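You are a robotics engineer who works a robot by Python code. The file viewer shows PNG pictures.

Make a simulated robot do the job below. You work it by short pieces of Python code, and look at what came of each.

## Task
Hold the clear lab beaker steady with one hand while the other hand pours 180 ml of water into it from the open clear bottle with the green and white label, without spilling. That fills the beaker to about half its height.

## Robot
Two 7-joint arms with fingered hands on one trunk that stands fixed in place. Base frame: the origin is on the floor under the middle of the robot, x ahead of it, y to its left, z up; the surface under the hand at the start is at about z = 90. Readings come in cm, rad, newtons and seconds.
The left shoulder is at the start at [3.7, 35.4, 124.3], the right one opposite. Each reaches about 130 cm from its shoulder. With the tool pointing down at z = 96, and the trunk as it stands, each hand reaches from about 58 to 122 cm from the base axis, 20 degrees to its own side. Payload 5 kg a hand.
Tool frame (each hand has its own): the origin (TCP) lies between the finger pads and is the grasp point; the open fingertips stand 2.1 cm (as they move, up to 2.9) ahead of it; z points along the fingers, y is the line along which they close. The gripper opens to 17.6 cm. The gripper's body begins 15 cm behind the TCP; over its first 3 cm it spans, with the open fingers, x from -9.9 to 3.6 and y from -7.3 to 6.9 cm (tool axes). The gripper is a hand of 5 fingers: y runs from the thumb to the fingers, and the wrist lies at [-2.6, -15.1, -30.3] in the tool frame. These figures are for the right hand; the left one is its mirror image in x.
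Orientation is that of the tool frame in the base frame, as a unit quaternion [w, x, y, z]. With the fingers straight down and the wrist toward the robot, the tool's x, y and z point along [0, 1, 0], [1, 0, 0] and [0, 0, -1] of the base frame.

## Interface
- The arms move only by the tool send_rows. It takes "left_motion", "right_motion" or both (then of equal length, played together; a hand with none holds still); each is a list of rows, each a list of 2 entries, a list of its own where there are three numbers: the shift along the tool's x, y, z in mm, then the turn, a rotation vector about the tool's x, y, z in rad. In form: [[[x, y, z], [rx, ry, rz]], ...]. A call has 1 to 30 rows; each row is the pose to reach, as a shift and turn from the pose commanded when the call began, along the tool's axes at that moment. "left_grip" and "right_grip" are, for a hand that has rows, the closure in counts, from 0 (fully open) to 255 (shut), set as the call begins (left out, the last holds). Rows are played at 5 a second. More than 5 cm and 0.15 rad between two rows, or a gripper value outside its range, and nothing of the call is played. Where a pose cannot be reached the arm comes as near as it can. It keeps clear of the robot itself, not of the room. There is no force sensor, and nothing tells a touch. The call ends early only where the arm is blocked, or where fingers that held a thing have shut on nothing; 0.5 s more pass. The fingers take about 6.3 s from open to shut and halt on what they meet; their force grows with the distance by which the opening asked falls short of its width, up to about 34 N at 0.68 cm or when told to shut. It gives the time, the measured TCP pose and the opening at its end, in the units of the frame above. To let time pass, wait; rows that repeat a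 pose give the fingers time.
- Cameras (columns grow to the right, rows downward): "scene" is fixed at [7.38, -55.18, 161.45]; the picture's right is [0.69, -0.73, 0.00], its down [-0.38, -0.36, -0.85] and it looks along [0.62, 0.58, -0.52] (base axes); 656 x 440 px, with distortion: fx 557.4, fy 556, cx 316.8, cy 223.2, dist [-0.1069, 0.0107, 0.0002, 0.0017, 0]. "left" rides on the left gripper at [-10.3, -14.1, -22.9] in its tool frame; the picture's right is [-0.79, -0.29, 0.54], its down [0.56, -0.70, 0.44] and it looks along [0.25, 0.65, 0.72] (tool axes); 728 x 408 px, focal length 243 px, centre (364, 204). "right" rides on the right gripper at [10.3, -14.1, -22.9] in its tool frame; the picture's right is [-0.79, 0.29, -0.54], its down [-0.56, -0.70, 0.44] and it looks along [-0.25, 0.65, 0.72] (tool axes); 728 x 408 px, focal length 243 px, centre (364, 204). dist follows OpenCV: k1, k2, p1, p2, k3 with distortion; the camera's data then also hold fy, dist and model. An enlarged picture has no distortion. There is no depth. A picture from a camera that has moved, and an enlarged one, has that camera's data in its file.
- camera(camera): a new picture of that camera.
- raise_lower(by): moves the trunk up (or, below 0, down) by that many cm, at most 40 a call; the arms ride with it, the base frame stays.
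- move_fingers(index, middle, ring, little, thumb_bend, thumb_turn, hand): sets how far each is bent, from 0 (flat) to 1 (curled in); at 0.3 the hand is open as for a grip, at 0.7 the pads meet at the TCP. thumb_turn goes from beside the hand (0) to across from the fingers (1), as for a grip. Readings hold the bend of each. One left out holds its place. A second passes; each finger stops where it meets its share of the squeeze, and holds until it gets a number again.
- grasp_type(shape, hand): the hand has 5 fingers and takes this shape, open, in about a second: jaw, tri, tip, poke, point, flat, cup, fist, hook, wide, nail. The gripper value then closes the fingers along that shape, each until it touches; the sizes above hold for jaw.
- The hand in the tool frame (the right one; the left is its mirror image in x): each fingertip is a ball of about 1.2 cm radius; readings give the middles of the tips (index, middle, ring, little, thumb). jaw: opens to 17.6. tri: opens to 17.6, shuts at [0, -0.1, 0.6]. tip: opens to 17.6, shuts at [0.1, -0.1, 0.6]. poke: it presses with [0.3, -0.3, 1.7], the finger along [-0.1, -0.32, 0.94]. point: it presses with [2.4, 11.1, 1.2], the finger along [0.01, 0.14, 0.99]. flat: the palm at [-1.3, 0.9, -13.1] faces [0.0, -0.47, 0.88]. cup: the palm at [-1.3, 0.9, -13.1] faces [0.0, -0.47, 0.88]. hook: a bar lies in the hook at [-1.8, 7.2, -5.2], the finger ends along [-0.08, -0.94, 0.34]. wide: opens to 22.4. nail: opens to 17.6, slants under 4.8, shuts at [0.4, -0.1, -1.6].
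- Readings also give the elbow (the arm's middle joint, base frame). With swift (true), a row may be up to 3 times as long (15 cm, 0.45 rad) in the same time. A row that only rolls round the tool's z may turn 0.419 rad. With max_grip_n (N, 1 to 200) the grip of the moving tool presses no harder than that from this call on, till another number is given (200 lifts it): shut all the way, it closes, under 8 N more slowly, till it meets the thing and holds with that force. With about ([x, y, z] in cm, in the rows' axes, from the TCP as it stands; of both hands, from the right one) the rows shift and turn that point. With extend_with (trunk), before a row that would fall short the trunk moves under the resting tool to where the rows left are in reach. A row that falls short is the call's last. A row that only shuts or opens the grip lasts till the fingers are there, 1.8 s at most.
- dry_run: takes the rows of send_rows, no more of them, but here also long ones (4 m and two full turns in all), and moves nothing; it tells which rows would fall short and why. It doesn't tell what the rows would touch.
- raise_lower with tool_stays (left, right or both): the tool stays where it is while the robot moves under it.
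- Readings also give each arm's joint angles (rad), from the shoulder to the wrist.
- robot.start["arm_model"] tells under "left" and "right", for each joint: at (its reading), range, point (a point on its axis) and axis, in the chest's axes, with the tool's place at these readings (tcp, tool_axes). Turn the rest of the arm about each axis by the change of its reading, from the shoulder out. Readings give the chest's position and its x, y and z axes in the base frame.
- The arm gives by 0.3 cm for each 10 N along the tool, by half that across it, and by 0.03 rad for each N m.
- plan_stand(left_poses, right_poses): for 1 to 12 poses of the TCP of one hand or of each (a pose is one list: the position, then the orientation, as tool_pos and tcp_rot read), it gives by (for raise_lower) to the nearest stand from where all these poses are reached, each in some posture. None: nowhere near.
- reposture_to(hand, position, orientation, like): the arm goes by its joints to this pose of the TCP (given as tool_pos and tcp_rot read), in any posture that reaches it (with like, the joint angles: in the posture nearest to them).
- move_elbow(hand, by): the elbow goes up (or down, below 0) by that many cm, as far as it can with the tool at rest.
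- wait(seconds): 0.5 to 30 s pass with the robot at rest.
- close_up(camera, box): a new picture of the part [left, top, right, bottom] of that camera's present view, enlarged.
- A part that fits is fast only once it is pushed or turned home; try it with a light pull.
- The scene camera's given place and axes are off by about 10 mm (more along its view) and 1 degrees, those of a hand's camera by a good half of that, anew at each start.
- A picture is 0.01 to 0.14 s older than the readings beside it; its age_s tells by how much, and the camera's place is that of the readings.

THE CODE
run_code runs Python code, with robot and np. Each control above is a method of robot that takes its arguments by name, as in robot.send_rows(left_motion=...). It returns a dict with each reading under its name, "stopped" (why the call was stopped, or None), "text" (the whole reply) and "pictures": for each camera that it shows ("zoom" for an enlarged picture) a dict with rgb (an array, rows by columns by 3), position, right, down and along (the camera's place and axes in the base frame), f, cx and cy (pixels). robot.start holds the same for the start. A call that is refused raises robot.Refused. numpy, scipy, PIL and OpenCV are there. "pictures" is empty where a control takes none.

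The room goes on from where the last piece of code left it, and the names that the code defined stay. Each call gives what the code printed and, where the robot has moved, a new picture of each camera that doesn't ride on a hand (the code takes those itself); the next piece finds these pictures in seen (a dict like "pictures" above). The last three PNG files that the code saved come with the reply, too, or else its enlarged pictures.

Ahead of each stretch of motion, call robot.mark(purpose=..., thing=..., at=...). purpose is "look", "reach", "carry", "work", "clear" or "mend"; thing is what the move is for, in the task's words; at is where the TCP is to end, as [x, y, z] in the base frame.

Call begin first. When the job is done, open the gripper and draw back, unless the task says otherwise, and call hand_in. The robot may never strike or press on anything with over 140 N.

Request:
begin()

```text
The code runs in /workdir/runs/start0.
time: 0.0
left_tool_pos: [88.66, 26.27, 124.42]
left_tcp_rot: [0.0, 0.707, 0.708, 0.001]
left_gripper_width: 17.56
left_shape: jaw
left_bend: [0.3, 0.3, 0.3, 0.3, 0.3, 0.97]
left_fingertips: [[-1.03, 10.04, 0.53], [1.85, 9.98, 0.65], [4.82, 10.13, -0.04], [7.45, 9.8, -3.17], [-0.01, -10.1, 0.41]]
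left_joint angles: [1.436, 0.262, -0.459, 1.515, 0.546, -2.044, 0.482]
left_elbow: [51.96, 46.72, 117.75]
right_tool_pos: [69.62, -31.51, 120.08]
right_tcp_rot: [0.0, 0.708, 0.706, -0.001]
right_gripper_width: 17.55
right_shape: jaw
right_bend: [0.3, 0.3, 0.3, 0.3, 0.3, 0.97]
right_fingertips: [[1.11, 10.1, 0.66], [-1.9, 9.95, 0.75], [-4.81, 10.03, -0.05], [-7.53, 9.78, -3.19], [0.01, -10.14, 0.36]]
right_joint angles: [1.454, 0.724, -0.693, 2.066, 1.108, -2.025, 0.956]
right_elbow: [42.3, -66.57, 119.91]
trunk travel left (down, up): [-40.3, 39.8]
chest position: [3.57, -0.06, 124.41]
chest axes: [[0.9965, 0.0003, -0.0833], [-0.0003, 1.0, 0.0], [0.0833, 0.0, 0.9965]]
at 0 s; pictures: scene
```

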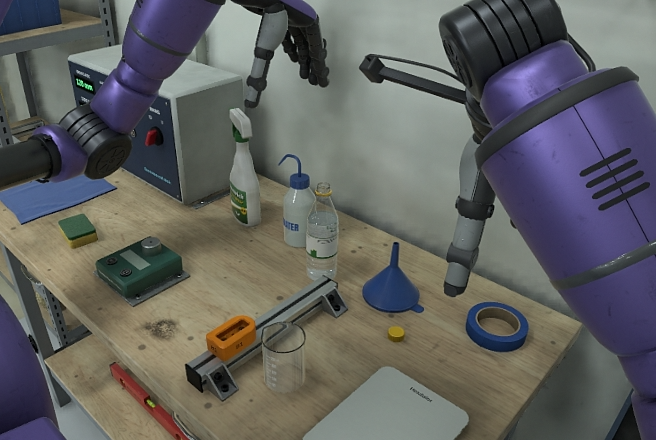

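```python
from PIL import Image
import json
def save(p,name,scale=1):
    im=Image.fromarray(p['rgb'])
    if scale!=1: im=im.resize((int(im.width*scale),int(im.height*scale)),Image.LANCZOS)
    im.save(name)
print(robot.start.keys())
print(robot.start['arm_model'])
S=robot.camera(camera='scene')['pictures']['scene']
print({k:v for k,v in S.items() if k!='rgb'})
L0=robot.camera(camera='left')['pictures']['left']
R0=robot.camera(camera='right')['pictures']['right']
print({k:v for k,v in L0.items() if k!='rgb'})
print({k:v for k,v in R0.items() if k!='rgb'})
save(S,'s.png',2);save(L0,'l.png',2);save(R0,'r.png',2)
```

```text
dict_keys(['stopped', 'text', 'time', 'left_tool_pos', 'left_tcp_rot', 'left_gripper_width', 'left_shape', 'left_bend', 'left_fingertips', 'left_joint angles', 'left_elbow', 'right_tool_pos', 'right_tcp_rot', 'right_gripper_width', 'right_shape', 'right_bend', 'right_fingertips', 'right_joint angles', 'right_elbow', 'trunk travel left (down, up)', 'chest position', 'chest axes', 'pictures', 'arm_model'])
{'left': {'at': [1.43623, 0.26128, -0.45955, 1.51582, 0.54594, -2.04343, 0.48241], 'range': [[-1.15192, 2.96706], [-0.40143, 2.56563], [-2.56563, 2.56563], [0.03491, 2.51327], [-2.86234, 2.86234], [-2.00713, 2.00713], [-3.00197, 3.00197]], 'point': [[0.19, 26.84, -0.06], [0.19, 35.41, -0.06], [14.55, 39.28, -1.79], [48.88, 46.73, -2.61], [56.39, 41.66, 9.59], [64.95, 28.7, 36.8], [68.67, 28.71, 32.75]], 'axis': [[0.0, -1.0, 0.0], [0.1197, 0.0, 0.9928], [-0.9591, -0.2583, 0.1157], [0.1767, -0.8658, -0.4681], [-0.2734, 0.4137, -0.8684], [-0.3399, -0.8861, -0.3151], [-0.6767, -0.0022, 0.7362]], 'slides': [False, False, False, False, False, False, False], 'tcp': [82.91, 26.15, 8.14], 'tool_axes': [[-0.0019, 1.0, 0.0012], [0.9952, 0.0018, 0.0974], [0.0974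, 0.0014, -0.9952]]}, 'right': {'at': [1.45351, 0.72449, -0.69202, 2.06664, 1.10741, -2.02493, 0.95714], 'range': [[-1.15192, 2.96706], [-0.40143, 2.56563], [-2.56563, 2.56563], [0.03491, 2.51327], [-2.86234, 2.86234], [-2.00713, 2.00713], [-3.00197, 3.00197]], 'point': [[0.19, -26.84, -0.06], [0.19, -35.41, -0.06], [11.34, -45.34, -1.21], [39.21, -66.74, -1.24], [43.74, -57.2, 9.68], [46.41, -34.15, 30.74], [50.13, -34.16, 26.69]], 'axis': [[0.0, -1.0, 0.0], [-0.1025, 0.0, -0.9947], [0.7449, -0.6627, -0.0768], [-0.4421, -0.5766, 0.6871], [0.0851, 0.7356, 0.672], [0.6012, -0.5758, 0.5541], [0.6767, -0.002, -0.7362]], 'slides': [False, False, False, False, False, False, False], 'tcp': [64.36, -31.59, 2.08], 'tool_axes': [[0.0013, 1.0, -0.0015], [0.9952, -0.0011, 0.0974], [0.0974, -0.0016, -0.9952]]}}
{'position': array([  7.38, -55.18, 161.45]), 'right': array([ 0.6852, -0.7284,  0.    ]), 'down': array([-0.3796, -0.3571, -0.8535]), 'along': array([ 0.6216,  0.5848, -0.5211]), 'f': 557.4, 'cx': 316.8, 'cy': 223.2, 'fy': 556.0, 'dist': array([-0.1069,  0.0107,  0.0002,  0.0017,  0.    ]), 'model': 'radial', 'age_s': 0.111}
{'position': array([ 74.54,  15.72, 147.16]), 'right': array([-0.2869, -0.7908, -0.5407]), 'down': array([-0.7032,  0.5572, -0.4417]), 'along': array([ 0.6506,  0.2535, -0.7159]), 'f': 242.6, 'cx': 364.0, 'cy': 204.0, 'age_s': 0.018}
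{'position': array([ 55.57, -21.09, 143.03]), 'right': array([ 0.2853, -0.7913,  0.5406]), 'down': array([-0.7036, -0.556 , -0.4423]), 'along': array([ 0.6507, -0.2542, -0.7155]), 'f': 242.6, 'cx': 364.0, 'cy': 204.0, 'age_s': 0.02}
at 0 s; pictures: s.png, l.png, r.png
```

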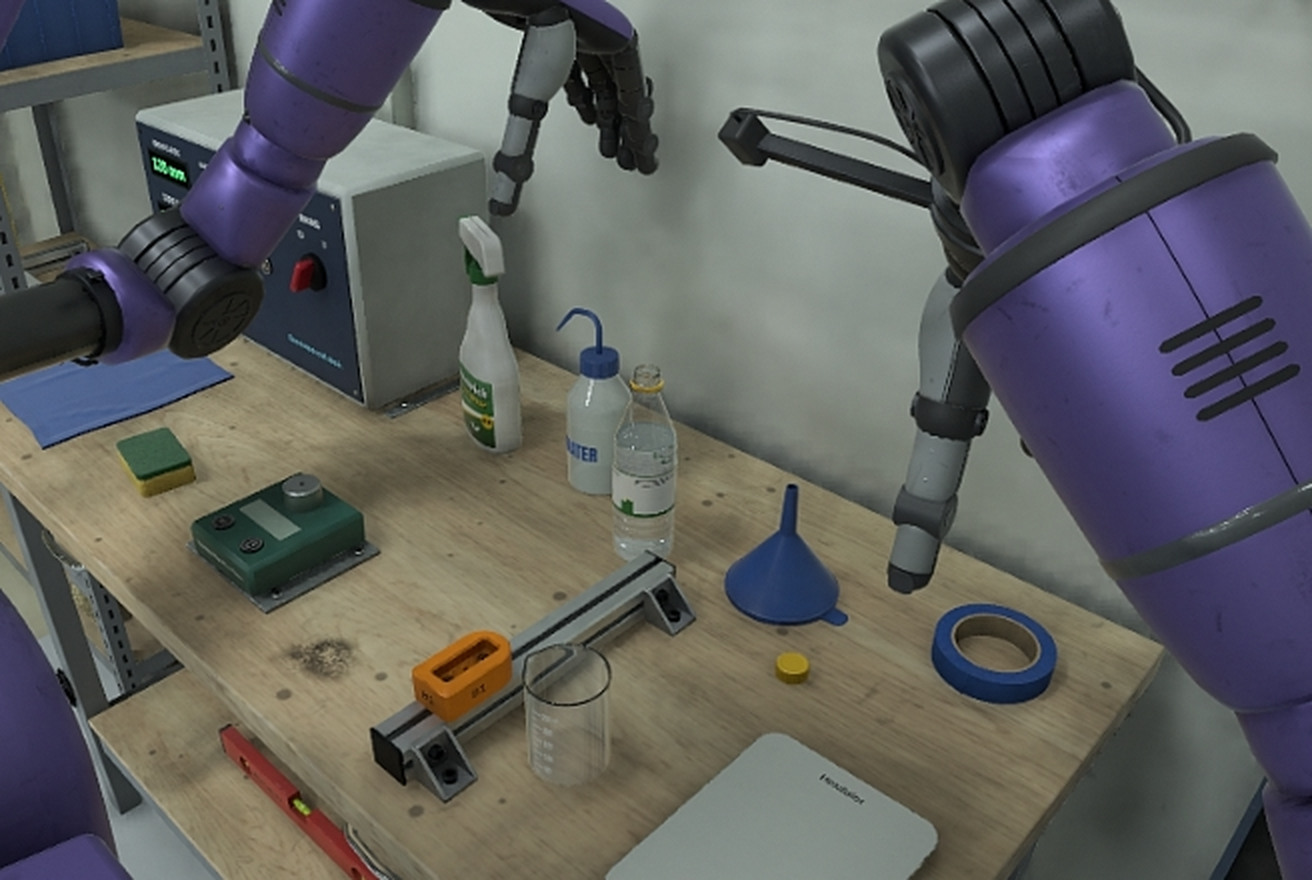

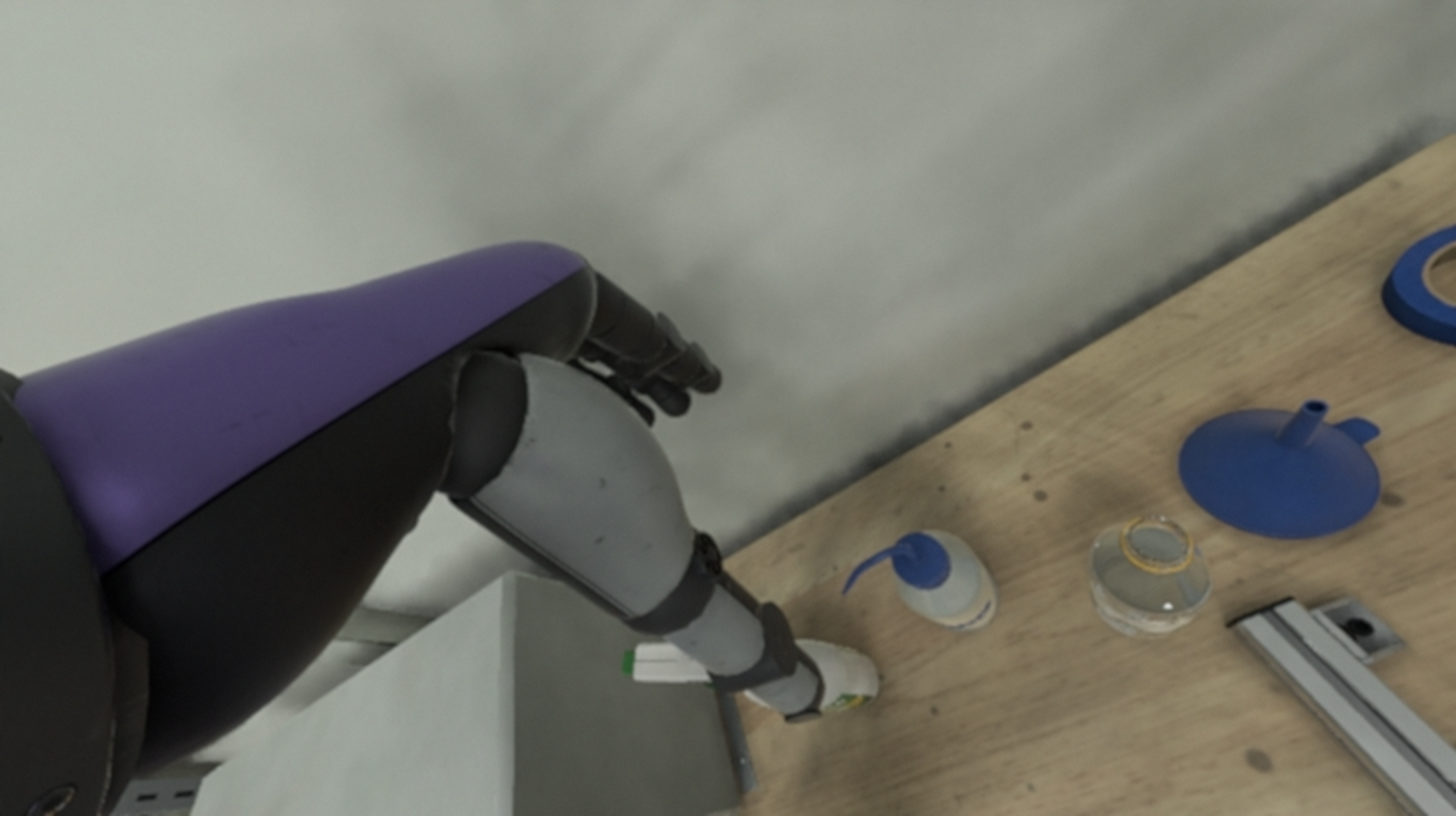

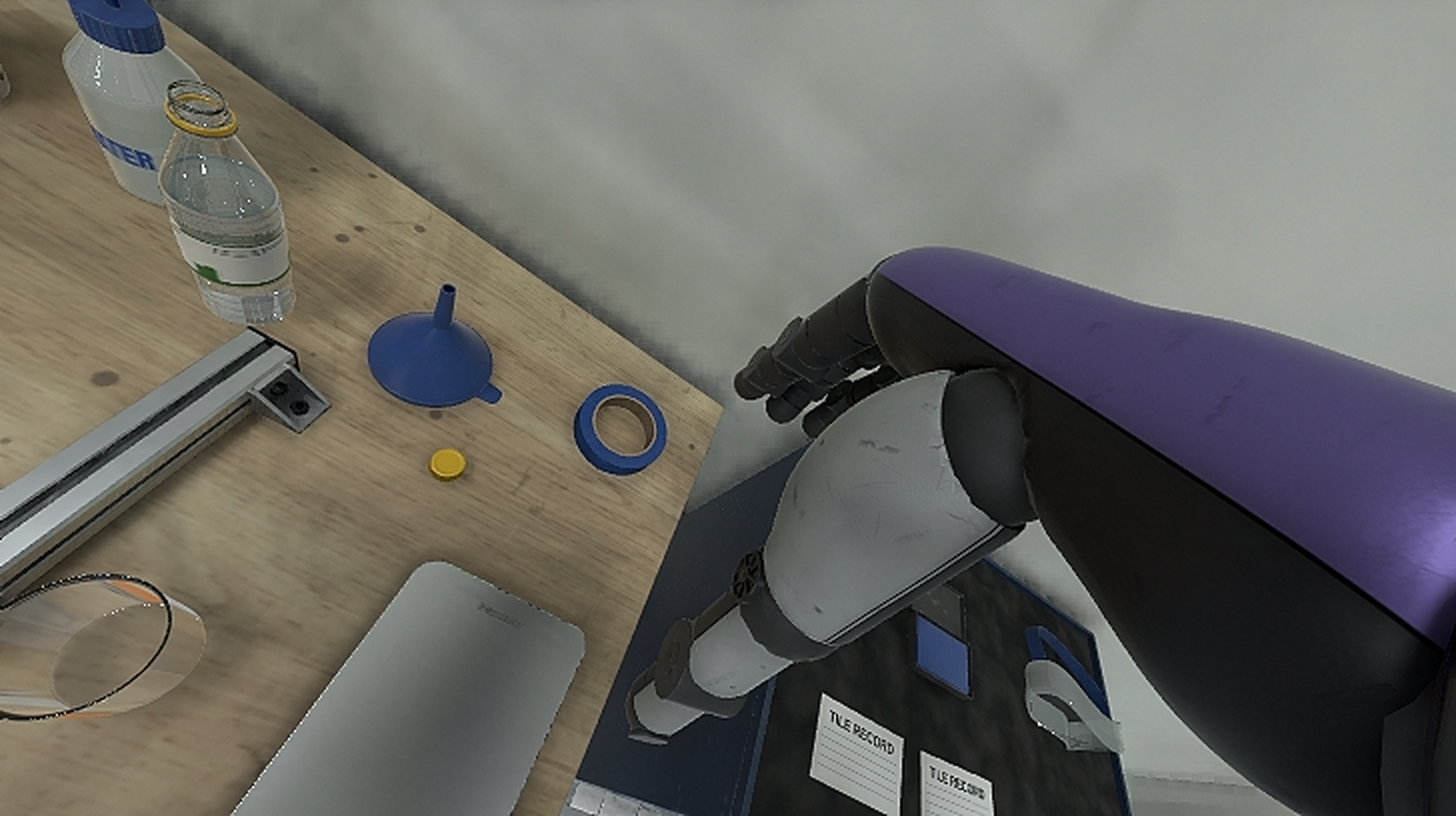

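```python
def cu(cam,box,name=None,scale=1):
    p=robot.close_up(camera=cam,box=box)['pictures']['zoom']
    if name: save(p,name,scale)
    return p
def info(p): print({k:v for k,v in p.items() if k!='rgb'},p['rgb'].shape)
Zb=cu('scene',[265,170,385,290],'zb.png',2);info(Zb)
Zk=cu('scene',[235,305,335,405],'zk.png',2);info(Zk)
Zr=cu('right',[50,25,200,175],'zr.png',2);info(Zr)
```

```text
{'position': array([  7.38, -55.18, 161.45]), 'right': array([ 0.6852, -0.7284,  0.    ]), 'down': array([-0.3796, -0.3571, -0.8535]), 'along': array([ 0.6216,  0.5848, -0.5211]), 'f': 2051.0, 'cx': 297.6, 'cy': 196.6, 'age_s': 0.111} (444, 656, 3)
{'position': array([  7.38, -55.18, 161.45]), 'right': array([ 0.6852, -0.7284,  0.    ]), 'down': array([-0.3796, -0.3571, -0.8535]), 'along': array([ 0.6216,  0.5848, -0.5211]), 'f': 2407.8, 'cx': 467.8, 'cy': -355.1, 'age_s': 0.111} (444, 656, 3)
{'position': array([ 55.57, -21.09, 143.03]), 'right': array([ 0.2853, -0.7913,  0.5406]), 'down': array([-0.7036, -0.556 , -0.4423]), 'along': array([ 0.6507, -0.2542, -0.7155]), 'f': 659.8, 'cx': 990.1, 'cy': 486.9, 'age_s': 0.02} (408, 728, 3)
at 0 s; pictures: zb.png, zk.png, zr.png
```

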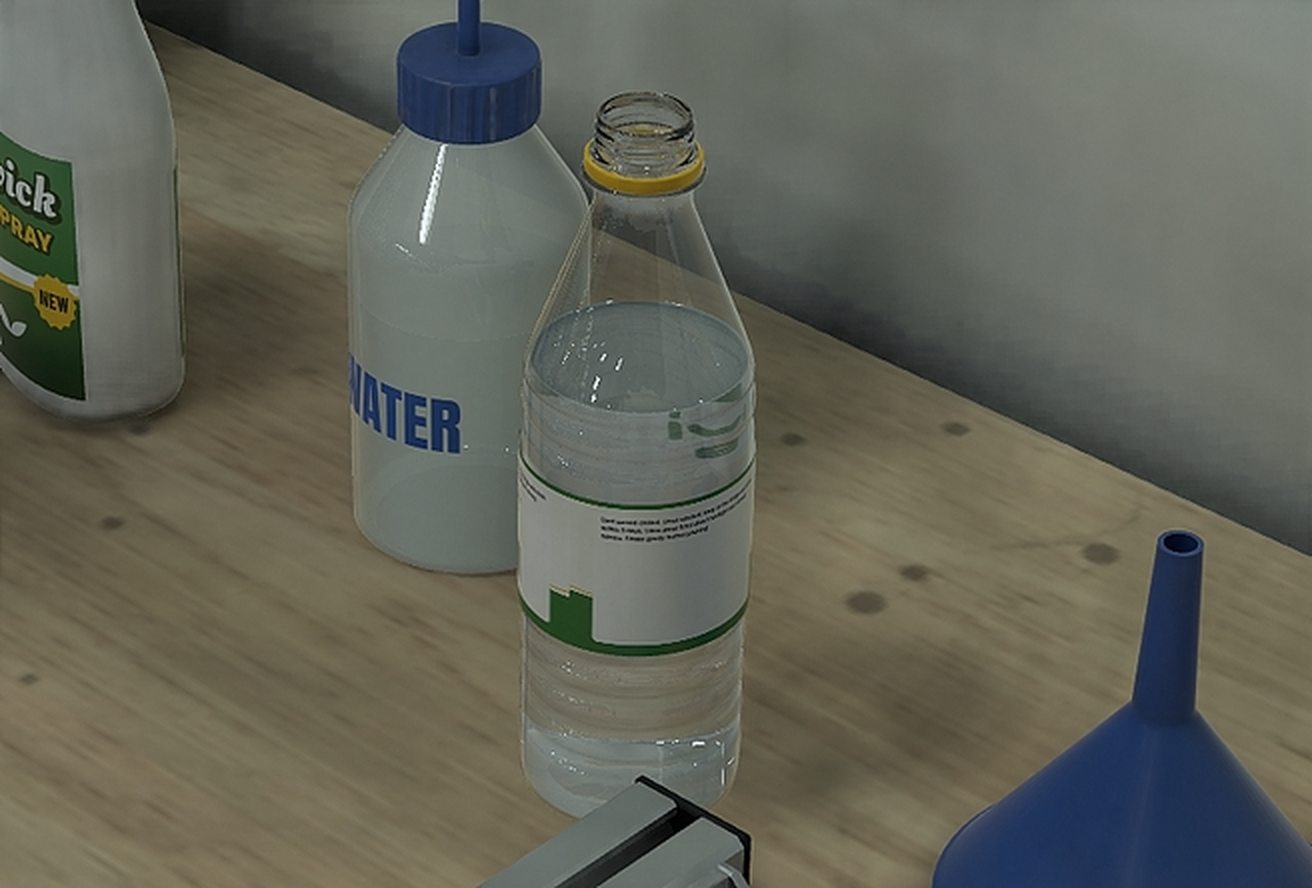

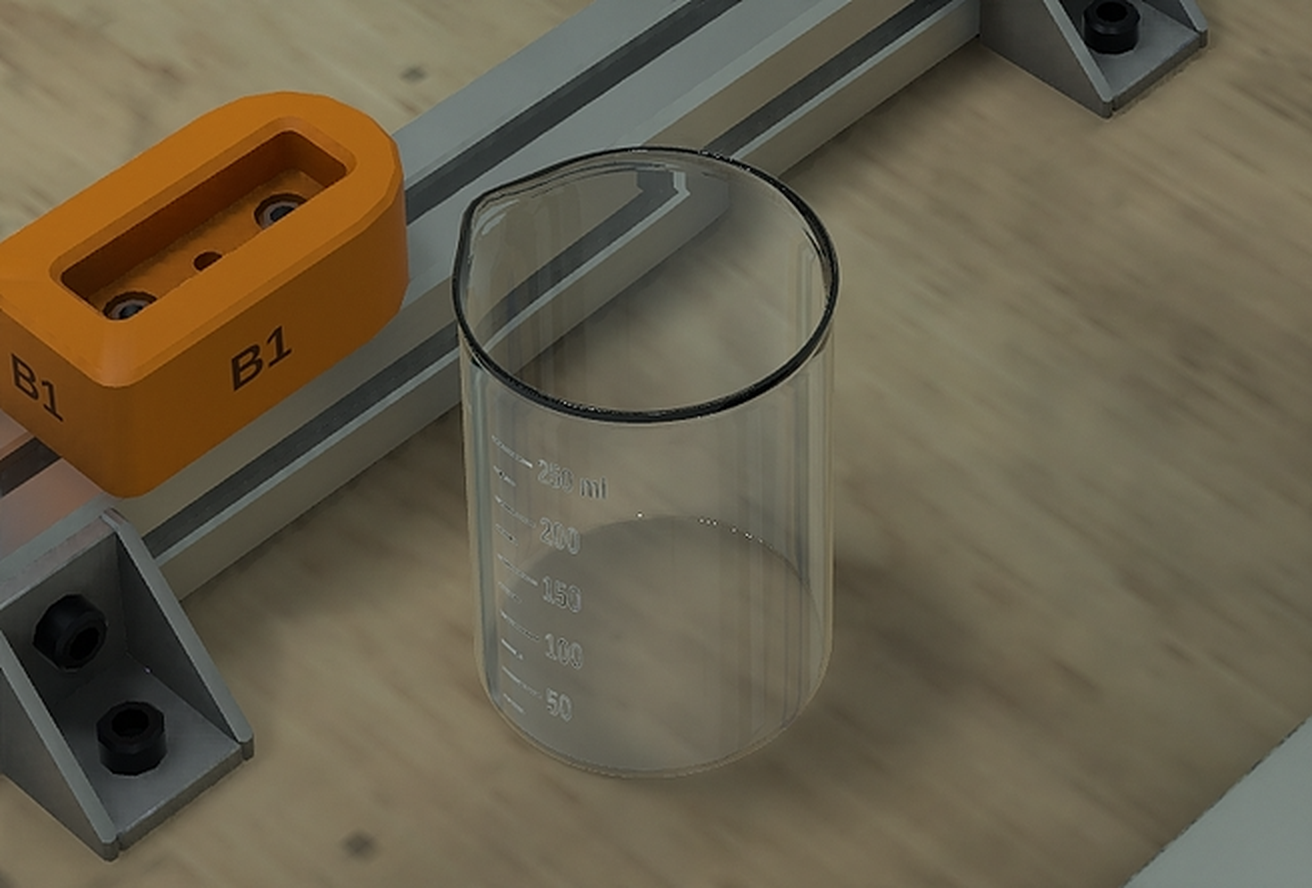

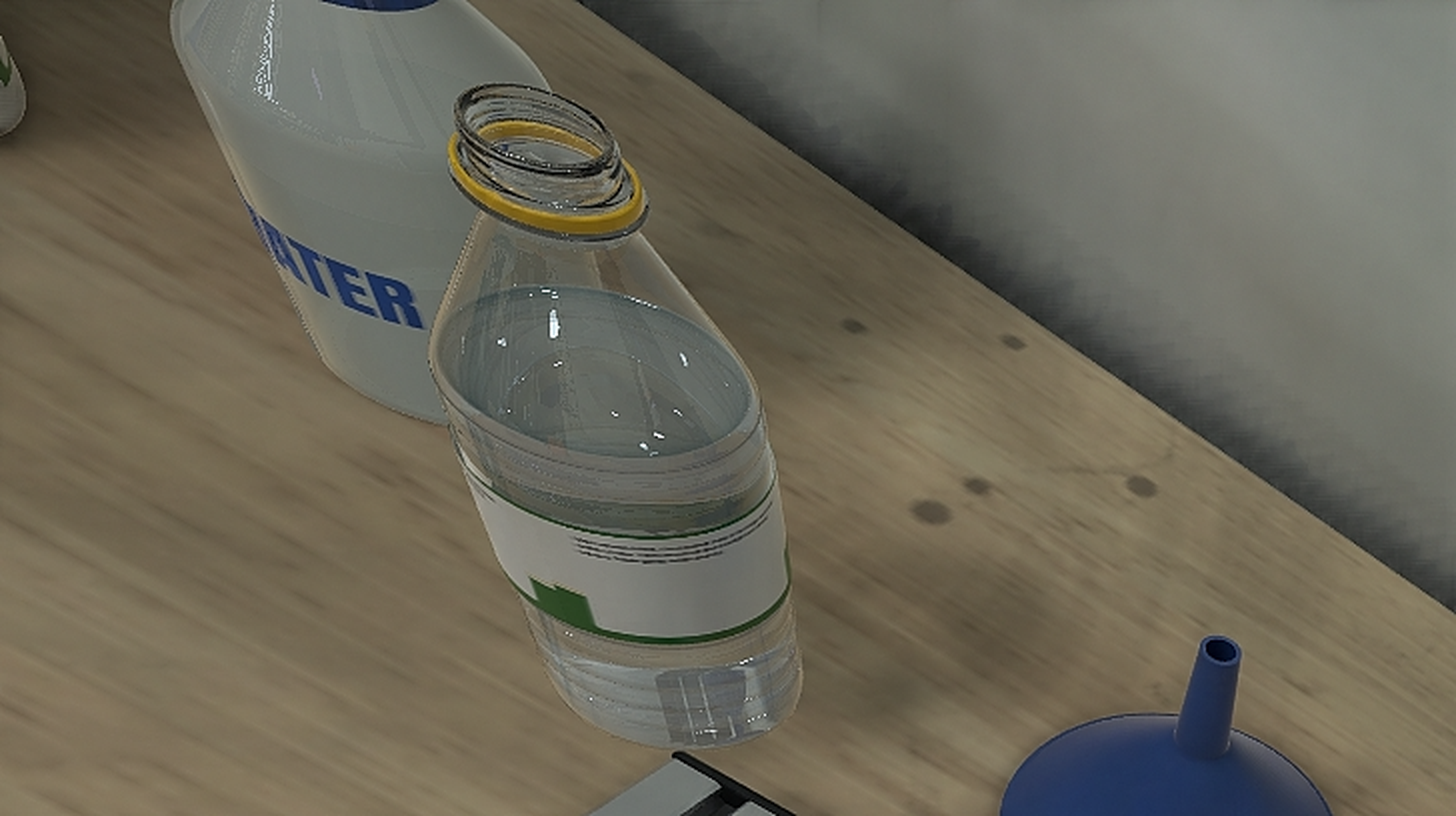

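```python
Zl=cu('left',[470,180,720,340],'zl.png',2);info(Zl)
Zr2=cu('right',[0,150,280,380],'zr2.png',2);info(Zr2)
Zs2=cu('scene',[170,220,470,420],'zs2.png',2);info(Zs2)
```

```text
{'position': array([ 74.54,  15.72, 147.16]), 'right': array([-0.2869, -0.7908, -0.5407]), 'down': array([-0.7032,  0.5572, -0.4417]), 'along': array([ 0.6506,  0.2535, -0.7159]), 'f': 618.5, 'cx': -200.2, 'cy': 61.2, 'age_s': 0.018} (408, 728, 3)
{'position': array([ 55.57, -21.09, 143.03]), 'right': array([ 0.2853, -0.7913,  0.5406]), 'down': array([-0.7036, -0.556 , -0.4423]), 'along': array([ 0.6507, -0.2542, -0.7155]), 'f': 430.3, 'cx': 645.7, 'cy': 95.8, 'age_s': 0.02} (408, 728, 3)
{'position': array([  7.38, -55.18, 161.45]), 'right': array([ 0.6852, -0.7284,  0.    ]), 'down': array([-0.3796, -0.3571, -0.8535]), 'along': array([ 0.6216,  0.5848, -0.5211]), 'f': 1192.7, 'cx': 321.6, 'cy': 9.4, 'age_s': 0.111} (444, 656, 3)
at 0 s; pictures: zl.png, zr2.png, zs2.png
```

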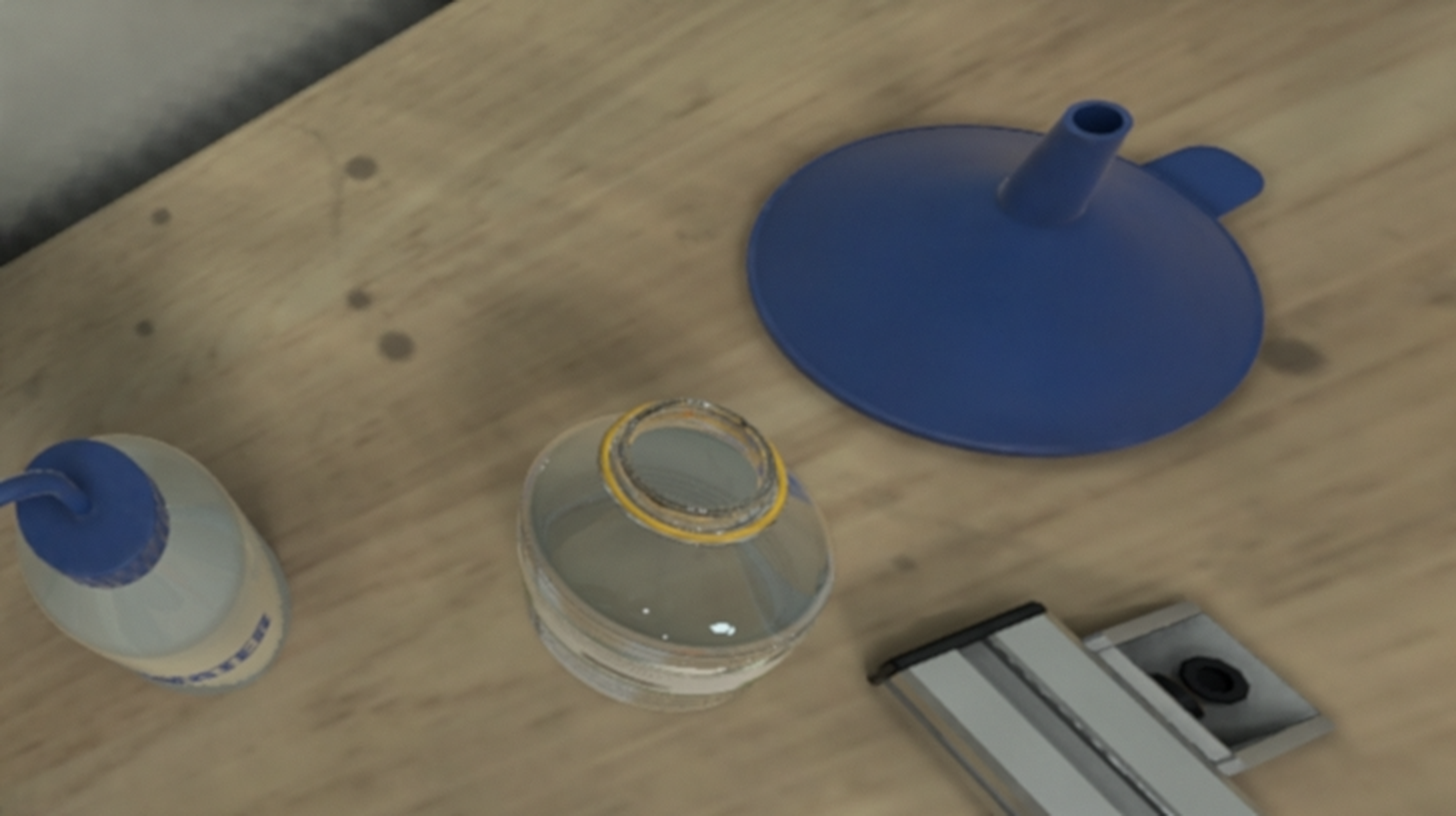

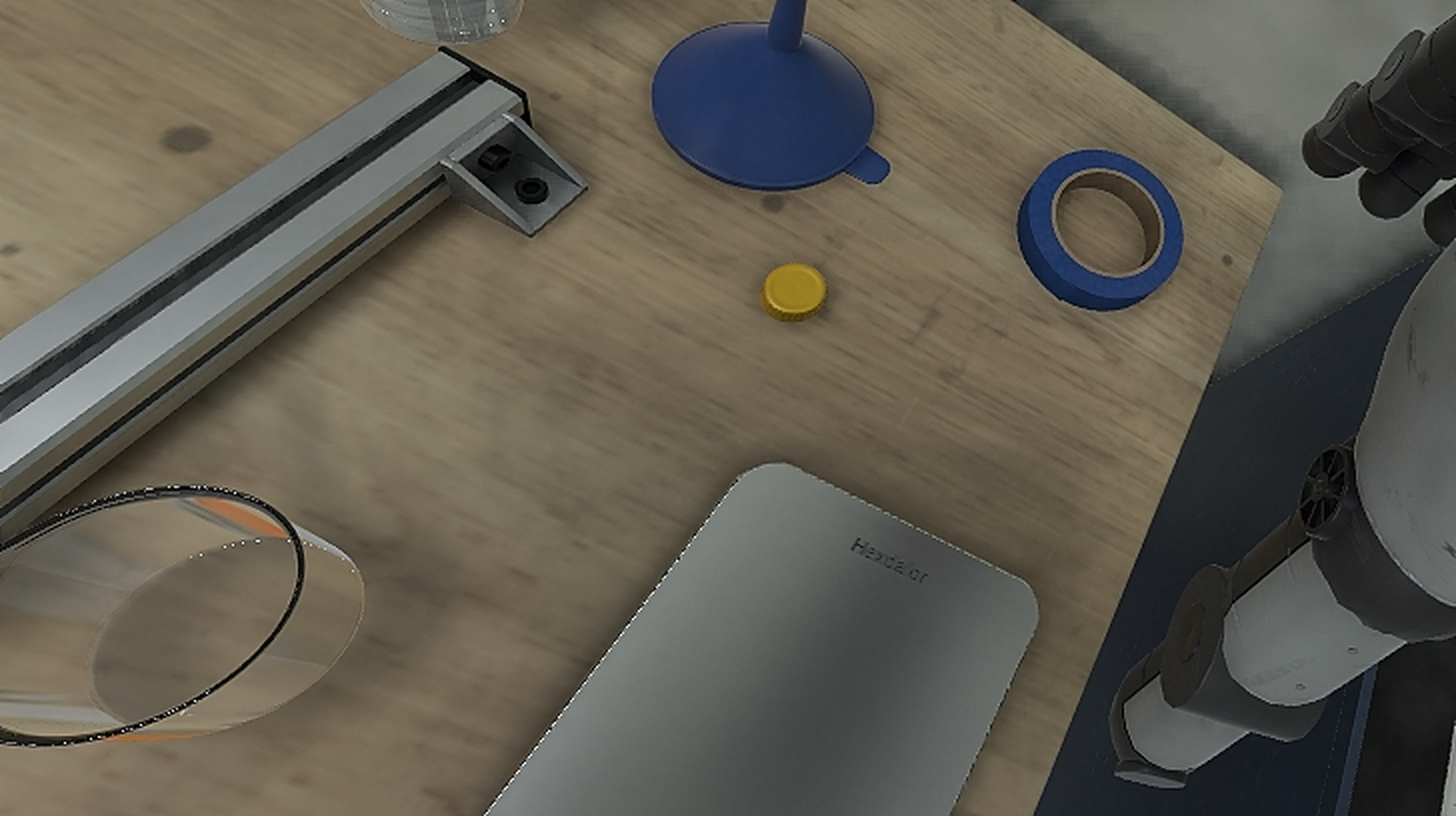

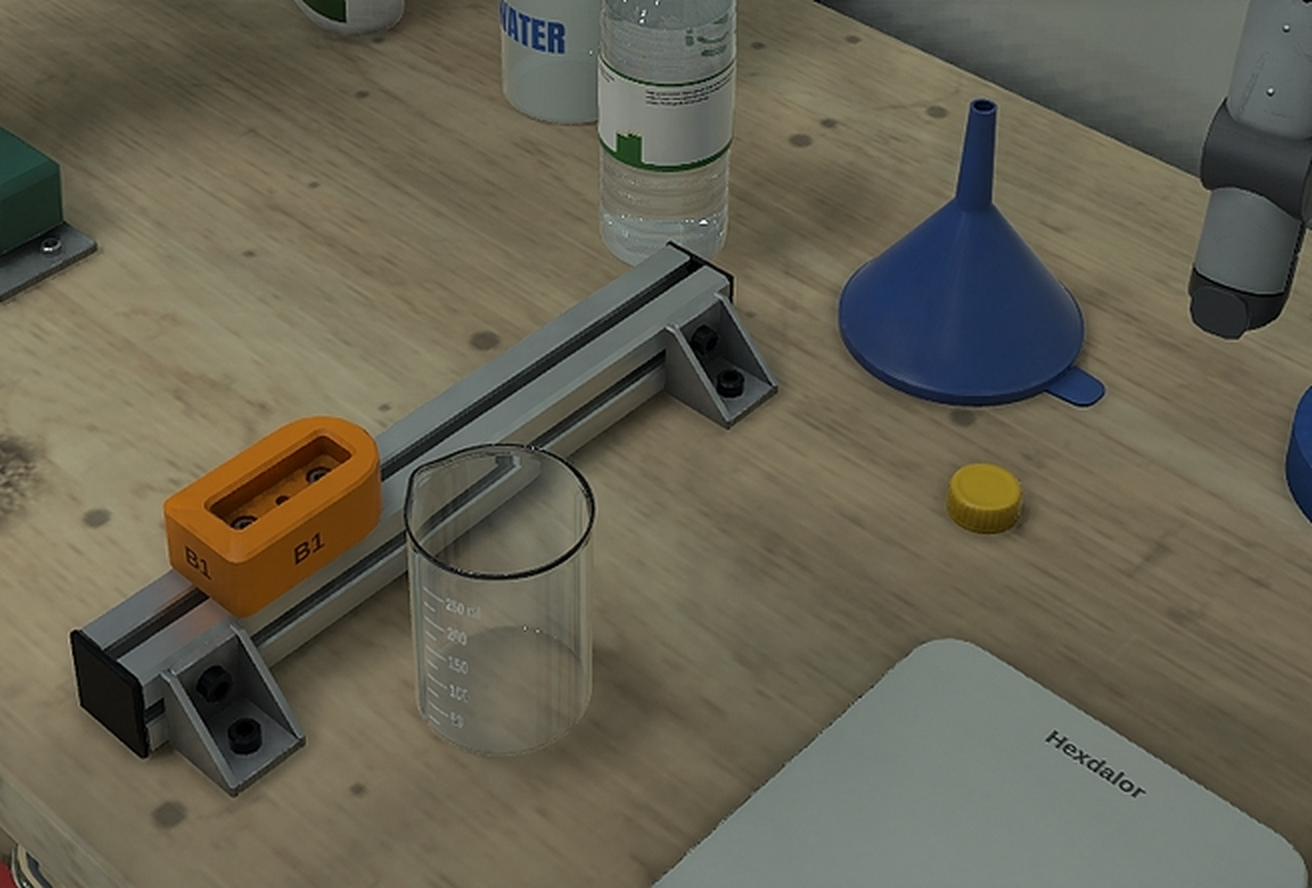

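```python
from scipy.spatial.transform import Rotation as Rot
from scipy.optimize import least_squares
import cv2
np.set_printoptions(precision=2,suppress=True,linewidth=150)
def camR(p): 
    M=np.array([p['right'],p['down'],p['along']]).T
    u,_,vt=np.linalg.svd(M); return u@vt
def norm_xy(p,uv,sc=2):
    u=(uv[0]+0.5)/sc; v=(uv[1]+0.5)/sc
    if 'dist' in p and p.get('dist') is not None:
        K=np.array([[p['f'],0,p['cx']],[0,p.get('fy',p['f']),p['cy']],[0,0,1]])
        return cv2.undistortPoints(np.array([[[u,v]]],float),K,np.array(p['dist']))[0,0]
    return np.array([(u-p['cx'])/p['f'],(v-p['cy'])/p['f']])
obs={
'A':[('s',Zb,(866,602)),('r',Zr,(931,512)),('l',Zl,(396,346))],
'B':[('s',Zb,(914,573)),('r',Zr,(977,486)),('l',Zl,(358,299))],
'C':[('s',Zb,(1100,553)),('r',Zr,(1141,486)),('l',Zl,(361,167))],
'D':[('s',Zb,(955,429)),('r',Zr,(1013,342)),('l',Zl,(161,216))],
'E':[('s',Zb,(792,439)),('r',Zr,(853,326)),('l',Zl,(145,328))],
'F':[('s',Zb,(1181,543)),('r',Zr,(1220,650)),('l',Zl,(1099,118))],
'G':[('s',Zb,(645,115)),('r',Zr,(535,127)),('l',Zl,(696,455))],
'H':[('s',Zs2,(963,417)),('r',Zr2,(773,203)),('l',Zl,(1293,355))],
'I':[('s',Zs2,(730,378)),('r',Zr2,(531,188)),('l',Zl,(1214,679))],
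'J':[('s',Zs2,(484,341)),('r',Zr2,(186,139)),('l',L0,(1258,760))],
'K':[('s',Zs2,(985,487)),('r',Zr2,(795,287))],
'L':[('s',Zs2,(669,242)),('r',Zr2,(441,47)),('l',Zl,(871,680))],
'M':[('s',Zs2,(777,388)),('r',Zr2,(587,185)),('l',Zl,(1332,725))],
'N':[('s',Zs2,(728,425)),('r',Zr2,(531,235)),('l',Zl,(1228,772))],
}
corr={'s':np.zeros(6),'l':np.zeros(6),'r':np.zeros(6)}  # camera-frame corrections
def campose(c,p,cr=None):
    cr=corr if cr is None else cr
    R=camR(p); d=cr[c]
    return np.array(p['position'])+R@d[:3], R@Rot.from_rotvec(d[3:]).as_matrix()
def ray(c,p,uv,sc=2,cr=None):
    o,R=campose(c,p,cr); xy=norm_xy(p,uv,sc); d=R@np.array([xy[0],xy[1],1]); return o,d/np.linalg.norm(d)
def tri(ob,cr=None):
    A=np.zeros((3,3));b=np.zeros(3);rs=[]
    for c,p,uv in ob:
        o,d=ray(c,p,uv,cr=cr);P=np.eye(3)-np.outer(d,d);A+=P;b+=P@o;rs.append((o,P))
    X=np.linalg.solve(A,b);return X,[np.linalg.norm(P@(X-o)) for o,P in rs]
for k,ob in obs.items():
    X,e=tri(ob);print(k,X,np.array(e))
names=list(obs)
table='ABCDEHJ'
def res(x):
    cr={'s':x[:6],'l':x[6:12],'r':x[12:18]};zt=x[18];P=x[19:].reshape(-1,3);r=[]
    for k,X in zip(names,P):
        for c,p,uv in obs[k]:
            o,R=campose(c,p,cr);q=R.T@(X-o);r+=list((q[:2]/q[2]-norm_xy(p,uv))*p['f']/0.8)
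        if k in table:r.append((X[2]-zt)/0.02)
    r+=list(x[:3]/np.array([.6,.6,1.0]))+list(x[3:6]/0.011)
    for i in(6,12): r+=list(x[i:i+3]/0.35)+list(x[i+3:i+6]/0.006)
    r.append((zt-90)/0.5)
    return np.array(r)
x0=np.r_[np.zeros(18),90,np.concatenate([tri(obs[k])[0] for k in names])]
sol=least_squares(res,x0);x=sol.x
print(sol.cost, x[18])
for i in (0,6,12): print(x[i:i+3],np.degrees(x[i+3:i+6]))
cov=np.linalg.inv(sol.jac.T@sol.jac);sd=np.sqrt(np.diag(cov))
for k,X,s in zip(names,x[19:].reshape(-1,3),sd[19:].reshape(-1,3)):print(k,X,s)
corr={'s':x[:6],'l':x[6:12],'r':x[12:18]};ZT=x[18]
```

```text
A [90.2   8.98 90.94] [1.8  0.57 1.24]
B [92.44  8.91 91.  ] [1.82 0.58 1.26]
C [97.06  5.34 91.25] [1.78 0.6  1.18]
D [99.57 13.01 91.38] [1.9 0.6 1.3]
E [95.56 16.48 91.21] [1.91 0.55 1.38]
F [ 83.6   -6.21 103.19] [1.47 0.54 0.93]
G [ 79.24   8.56 111.85] [1.54 0.39 1.16]
H [ 78.49 -10.11  90.55] [1.56 0.61 0.96]
I [72.43 -1.57 91.41] [1.61 0.55 1.1 ]
J [67.61  9.45 90.04] [1.68 0.48 1.27]
K [ 74.87 -13.48  90.25] [1.02 1.02]
L [75.4   5.19 93.81] [1.42 0.62 0.82]
M [72.35 -3.35 92.17] [0.96 1.76 0.88]
N [71.2  -1.72 88.78] [0.91 0.97 0.07]
811.142601512903 89.69972717963522
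[-0.48 -1.52 -1.42] [-0.61  1.78  0.24]
[0.75 0.58 0.5 ] [-0.08 -0.94 -1.87]
[ 0.48 -0.47 -0.23] [-1.25  0.74  0.37]
A [92.14  8.03 89.71] [0.42 0.33 0.38]
B [94.49  7.96 89.7 ] [0.43 0.34 0.38]
C [99.47  4.35 89.69] [0.46 0.34 0.38]
D [102.11  12.2   89.7 ] [0.48 0.36 0.38]
E [97.79 15.71 89.71] [0.46 0.37 0.38]
F [ 85.42  -7.22 102.33] [0.34 0.29 0.31]
G [ 80.47   7.64 111.77] [0.31 0.28 0.26]
H [ 80.39 -11.29  89.68] [0.36 0.31 0.38]
I [74.05 -2.67 90.89] [0.33 0.3  0.38]
J [68.81  8.65 89.71] [0.33 0.32 0.38]
K [ 75.53 -15.34  90.78] [0.36 0.31 0.42]
L [76.79  4.13 93.45] [0.33 0.3  0.36]
M [73.18 -4.42 91.57] [0.33 0.29 0.37]
N [72.54 -2.65 88.1 ] [0.34 0.3  0.4 ]
at 0 s; pictures: none, as the robot has not moved
```

```python
obs['M']=[('s',Zs2,(777,388)),('r',Zr2,(587,185)),('l',Zl,(1187,603))]
obs['N']=[('s',Zs2,(728,423)),('r',Zr2,(531,235)),('l',Zl,(1332,725))]
x0=np.r_[np.zeros(18),90,np.concatenate([tri(obs[k])[0] for k in names])]
sol=least_squares(res,x0);x=sol.x
print(sol.cost, x[18])
for i in (0,6,12): print(x[i:i+3],np.degrees(x[i+3:i+6]))
cov=np.linalg.inv(sol.jac.T@sol.jac);sd=np.sqrt(np.diag(cov))
for k,X,s in zip(names,x[19:].reshape(-1,3),sd[19:].reshape(-1,3)):print(k,X,s)
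corr={'s':x[:6],'l':x[6:12],'r':x[12:18]};ZT=x[18]
print(sol.fun)
def proj(c,p,X,sc=2):
    o,R=campose(c,p);q=(np.atleast_2d(X)-o)@R
    xy=q[:,:2]/q[:,2:]
    if p.get('dist') is not None:
        k1,k2,p1,p2,k3=p['dist'];xx,yy=xy.T;r2=xx*xx+yy*yy;g=1+k1*r2+k2*r2*r2
        xy=np.c_[xx*g+2*p1*xx*yy+p2*(r2+2*xx*xx),yy*g+p1*(r2+2*yy*yy)+2*p2*xx*yy]
    return np.c_[xy[:,0]*p['f']+p['cx'],xy[:,1]*p.get('fy',p['f'])+p['cy']]*sc-0.5
def Rq(q): return Rot.from_quat([q[1],q[2],q[3],q[0]]).as_matrix()
st=robot.start
for h in('left','right'):
    T=np.array(st[h+'_fingertips'])@Rq(st[h+'_tcp_rot']).T+st[h+'_tool_pos']
    print(h,T,proj('s',S,T))
    if h=='right': print(proj('s',Zs2,T),proj('r',R0,T))
    else: print(proj('l',L0,T))
```

```text
41.21921409836347 89.99336407796662
[ 0.23 -0.46  0.08] [-0.24  1.14 -0.06]
[-0.06  0.36 -0.07] [-0.32 -0.15 -0.38]
[0.21 0.04 0.2 ] [-0.74  0.11  0.13]
A [91.12  8.34 89.99] [0.41 0.33 0.38]
B [93.44  8.28 89.99] [0.42 0.34 0.38]
C [98.3   4.7  89.99] [0.45 0.33 0.38]
D [100.97  12.54  89.99] [0.47 0.36 0.38]
E [96.76 16.03 90.  ] [0.45 0.37 0.38]
F [ 84.33  -7.   102.52] [0.34 0.28 0.31]
G [ 79.87   7.92 111.41] [0.31 0.28 0.26]
H [ 79.06 -10.92  89.99] [0.35 0.3  0.38]
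I [72.92 -2.32 91.08] [0.33 0.29 0.38]
J [68.05  8.72 89.99] [0.32 0.32 0.38]
K [ 74.96 -14.96  91.02] [0.35 0.31 0.42]
L [75.85  4.49 93.4 ] [0.33 0.3  0.36]
M [74.66 -3.67 90.2 ] [0.33 0.3  0.38]
N [71.17 -3.69 90.31] [0.33 0.29 0.38]
[-0.01  0.08  0.19  0.12 -0.2   0.23  0.07  0.18 -0.41  0.07 -0.04  0.19  0.4  -0.1  -0.07 -0.07  0.18  0.06 -0.02  0.13  0.    0.34 -0.01 -0.12
  0.22 -0.25  0.33  0.06  0.2   0.48  0.26  0.37 -0.81  0.55  0.25 -0.26 -0.13  0.2   0.27 -0.05 -0.09  0.61 -0.27  0.38 -0.17 -0.09  1.02 -0.01
 -0.55  0.13 -0.37  0.23  0.11 -0.18  0.65 -0.29  0.67 -0.19 -0.14  0.89  0.38 -0.57  0.32 -0.01 -0.13  1.29 -0.1   0.2  -0.01 -0.22  0.01 -3.52
  2.48 -3.55 -0.19  1.06 -5.08  0.36 -0.46  0.43  0.36 -0.14  0.52  0.32  0.    0.64 -0.53 -0.05  0.68  0.38 -0.77  0.08 -0.37  1.8  -0.09 -0.18
  1.04 -0.19 -0.93 -0.43 -1.1   0.6   0.12  0.57 -2.14  0.32  0.39 -0.01]
left [[ 98.7   25.25 123.9 ]
 [ 98.64  28.14 123.79]
 [ 98.78  31.1  124.48]
 [ 98.44  33.73 127.61]
 [ 78.56  26.25 124.  ]] [[645.32 164.63]
 [625.89 160.36]
 [607.68 148.78]
 [588.99 118.02]
 [504.09 205.71]]
[[703.43 380.03]
 [673.93 403.54]
 [637.11 420.1 ]
 [580.2  425.04]
 [795.54 689.94]]
right [[ 79.72 -30.43 119.4 ]
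 [ 79.56 -33.44 119.32]
 [ 79.64 -36.35 120.12]
 [ 79.38 -39.06 123.27]
 [ 59.48 -31.47 119.73]] [[1032.55  442.45]
 [1069.36  459.03]
 [1110.26  464.03]
 [1157.    441.46]
 [ 906.33  568.14]]
[[1507.84   10.75]
 [1589.99   46.83]
 [1682.11   57.82]
 [1788.53    8.44]
 [1231.09  282.3 ]] [[744.64 381.79]
 [775.6  407.02]
 [812.74 423.32]
 [870.9  428.54]
 [649.98 696.97]]
at 0 s; pictures: none, as the robot has not moved
```

```python
del obs['L']; names=list(obs)
x0=np.r_[np.zeros(18),90,np.concatenate([tri(obs[k])[0] for k in names])]
sol=least_squares(res,x0);x=sol.x
print(sol.cost, x[18])
for i in (0,6,12): print(x[i:i+3],np.degrees(x[i+3:i+6]))
for k,X in zip(names,x[19:].reshape(-1,3)):print(k,X)
corr={'s':x[:6],'l':x[6:12],'r':x[12:18]};ZT=x[18]
def onz(c,p,uv,z,sc=2):
    o,d=ray(c,p,uv,sc);return o+d*(z-o[2])/d[2]
def fitcirc(sets,x0,zfix=None):
    def r(x):
        z=x[3] if zfix is None else zfix
        return [np.linalg.norm(onz(c,p,uv,z)[:2]-x[:2])-x[2] for c,p,l in sets for uv in l]
    s=least_squares(r,x0 if zfix is None else x0[:3]);return s.x,np.abs(s.fun).max()
rim=[('s',Zk,[(650,149),(740,165),(800,203),(835,270),(815,335),(740,398),(650,417),(560,404),(490,365),(457,290)]),
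     ('r',Zr2,[(190,489),(260,505),(301,565),(280,630),(220,685),(130,728),(50,742),(100,504)])]
print('rim',fitcirc(rim,[55,-10,3.5,100]))
print('base',fitcirc([('s',Zk,[(500,712),(560,758),(650,777),(740,758),(810,700)])],[55,-10,3.5],90.2))
print('base r',fitcirc([('r',Zr2,[(364,595),(340,655),(280,705),(200,733),(92,665),(130,595),(260,540)])],[55,-10,3.5],90.2))
for n,uv,z in [('table corner far right',(1165,650),90),('table right edge',(1005,875),90),('front edge',(370,875),90),('front edge',(0,465),90),('back edge',(520,350),90),
  ('rail near top L',(372,729),93.2),('rail near bot',(407,785),90),('bracket',(446,801),90),('bracket',(477,777),90),
  ('scale corner',(775,735),92),('scale corner2',(937,835),92),('scale edge',(610,875),92),
  ('wash base front',(595,493),90),('spray base front',(497,452),90),('green box plate',(268,612),90),('green',(381,552),90),('green',(188,545),90),('knob',(302,485),96),
  ('sponge',(165,490),90),('box corner',(367,410),90),('box corner far',(470,375),90),('tape',(993,650),92)]:
    print(n,onz('s',S,uv,z))
print('wash cap',tri([('s',Zb,(469,53)),('l',Zl,(84,508))]))
print('scale',tri([('s',Zs2,(1095,765)),('r',Zr2,(890,560))]))
print('box top',tri([('s',S,(483,155)),('l',L0,(512,572))]))
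print('wash tip',tri([('s',S,(558,330)),('l',L0,(843,593))]))
print('spray nozzle',tri([('s',S,(463,225)),('l',L0,(628,662))]))
```

```text
7.299376442009383 90.02536997309379
[ 0.28 -0.28  0.42] [-0.12  1.15 -0.06]
[-0.21  0.31 -0.21] [-0.26 -0.21 -0.34]
[0.16 0.13 0.31] [-0.59  0.13  0.24]
A [91.25  8.39 90.03]
B [93.57  8.33 90.02]
C [98.43  4.75 90.03]
D [101.12  12.6   90.03]
E [96.91 16.09 90.03]
F [ 84.39  -6.99 102.56]
G [ 79.95   7.93 111.38]
H [ 79.13 -10.9   90.02]
I [72.99 -2.29 91.12]
J [68.17  8.72 90.02]
K [ 75.04 -14.92  91.09]
M [74.73 -3.64 90.25]
N [71.24 -3.66 90.36]
rim (array([53.65, -7.23,  3.48, 99.59]), np.float64(0.07264168757734879))
base (array([53.63, -7.21,  3.4 ]), np.float64(0.014154203944710009))
base r (array([53.62, -7.27,  3.34]), np.float64(0.07051881211037081))
table corner far right [102.03 -40.35  90.  ]
table right edge [ 67.5  -40.56  90.  ]
front edge [34.59 -4.77 90.  ]
front edge [38.12 76.18 90.  ]
back edge [103.01  52.2   90.  ]
rail near top L [42.41  4.71 93.2 ]
rail near bot [42.18  0.27 90.  ]
bracket [43.33 -3.36 90.  ]
bracket [46.77 -3.26 90.  ]
scale corner [ 65.87 -19.56  92.  ]
scale corner2 [ 65.75 -35.18  92.  ]
scale edge [ 46.11 -19.04  92.  ]
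wash base front [84.02 19.   90.  ]
spray base front [82.28 33.86 90.  ]
green box plate [46.4  27.89 90.  ]
green [60.27 27.74 90.  ]
green [46.42 43.99 90.  ]
knob [57.22 36.58 96.  ]
sponge [49.93 55.85 90.  ]
box corner [77.58 53.92 90.  ]
box corner far [93.12 51.56 90.  ]
tape [ 88.3  -28.32  92.  ]
wash cap (array([ 86.44,  20.6 , 106.42]), [np.float64(0.015387475990214687), np.float64(0.015387475990225817)])
scale (array([ 64.91, -27.01,  91.73]), [np.float64(0.017753265761632914), np.float64(0.017753265761626322)])
box top (array([ 97.6 ,  51.29, 119.79]), [np.float64(0.184501816208245), np.float64(0.18450181620821277)])
wash tip (array([ 86.59,  27.13, 107.11]), [np.float64(0.015021757658752298), np.float64(0.015021757658753035)])
spray nozzle (array([ 86.97,  43.15, 115.4 ]), [np.float64(0.05931926085316348), np.float64(0.05931926085316211)])
at 0 s; pictures: none, as the robot has not moved
```

```python
from PIL import ImageDraw
BK=np.array([53.64,-7.23]);BT=np.array([79.95,7.93])
def circ(c,r,z,n=72):
    a=np.linspace(0,2*np.pi,n);return np.c_[c[0]+r*np.cos(a),c[1]+r*np.sin(a),np.full(n,z)]
def overlay(c,p,curves,name,sc=2,dots=True):
    im=Image.fromarray(p['rgb']);im=im.resize((im.width*sc,im.height*sc),Image.LANCZOS);d=ImageDraw.Draw(im)
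    cols=['red','yellow','cyan','lime','magenta','orange']
    for i,C in enumerate(curves):
        uv=proj(c,p,C,sc)
        for u,v in uv: d.ellipse([u-1,v-1,u+1,v+1],fill=cols[i%6])
    im.save(name)
Zb1=cu('scene',[285,178,360,240],'zb1.png',2);info(Zb1)
Zb2=cu('scene',[285,225,360,287],'zb2.png',2);info(Zb2)
def sil(c,p,uv,ax):
    o,d=ray(c,p,uv);t=((ax-o[:2])@d[:2])/(d[:2]@d[:2]);X=o+t*d;return np.linalg.norm(X[:2]-ax),X[2]-ZT
for uv in [(597,115),(693,115),(583,163),(706,163),(594,200),(696,200),(560,270),(724,270),(535,330),(747,330),(524,380),(756,380),(518,470),(756,470),(520,600),(748,600),(523,700),(743,700),(523,760),(740,760)]:
    print(uv,np.array(sil('s',Zb,uv,BT)))
print('water',fitcirc([('s',Zb,[(640,303),(700,313),(750,358),(700,405),(640,412),(570,400),(531,358),(570,315)]),('r',Zr,[(540,287),(650,305),(740,370),(752,405),(700,455),(600,455),(480,410),(442,345)])],[80,8,3,104]))
print('mouth',fitcirc([('s',Zb,[(645,93),(692,115),(645,138),(598,115)]),('r',Zr,[(510,85),(455,110),(617,150),(570,174)])],[80,8,1.3,111]))
```

```text
{'position': array([  7.38, -55.18, 161.45]), 'right': array([ 0.69, -0.73,  0.  ]), 'down': array([-0.38, -0.36, -0.85]), 'along': array([ 0.62,  0.58, -0.52]), 'f': 3978.6, 'cx': 287.3, 'cy': 323.6, 'age_s': 0.111} (444, 656, 3)
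{'position': array([  7.38, -55.18, 161.45]), 'right': array([ 0.69, -0.73,  0.  ]), 'down': array([-0.38, -0.36, -0.85]), 'along': array([ 0.62,  0.58, -0.52]), 'f': 3973.0, 'cx': 287.3, 'cy': -12.8, 'age_s': 0.111} (444, 656, 3)
(597, 115) [ 1.26 21.34]
(693, 115) [ 1.26 21.4 ]
(583, 163) [ 1.61 19.91]
(706, 163) [ 1.64 19.98]
(594, 200) [ 1.31 18.8 ]
(696, 200) [ 1.4  18.86]
(560, 270) [ 2.2  16.65]
(724, 270) [ 2.2  16.75]
(535, 330) [ 2.86 14.78]
(747, 330) [ 2.88 14.92]
(524, 380) [ 3.16 13.2 ]
(756, 380) [ 3.17 13.35]
(518, 470) [ 3.32 10.29]
(756, 470) [ 3.26 10.45]
(520, 600) [3.25 5.94]
(748, 600) [3.18 6.09]
(523, 700) [3.16 2.47]
(743, 700) [3.14 2.63]
(523, 760) [3.15 0.33]
(740, 760) [3.12 0.49]
water (array([ 79.9 ,   7.85,   2.94, 104.03]), np.float64(0.12808716226908912))
mouth (array([ 79.87,   7.81,   1.28, 111.45]), np.float64(0.07604774327318431))
at 0 s; pictures: zb1.png, zb2.png
```

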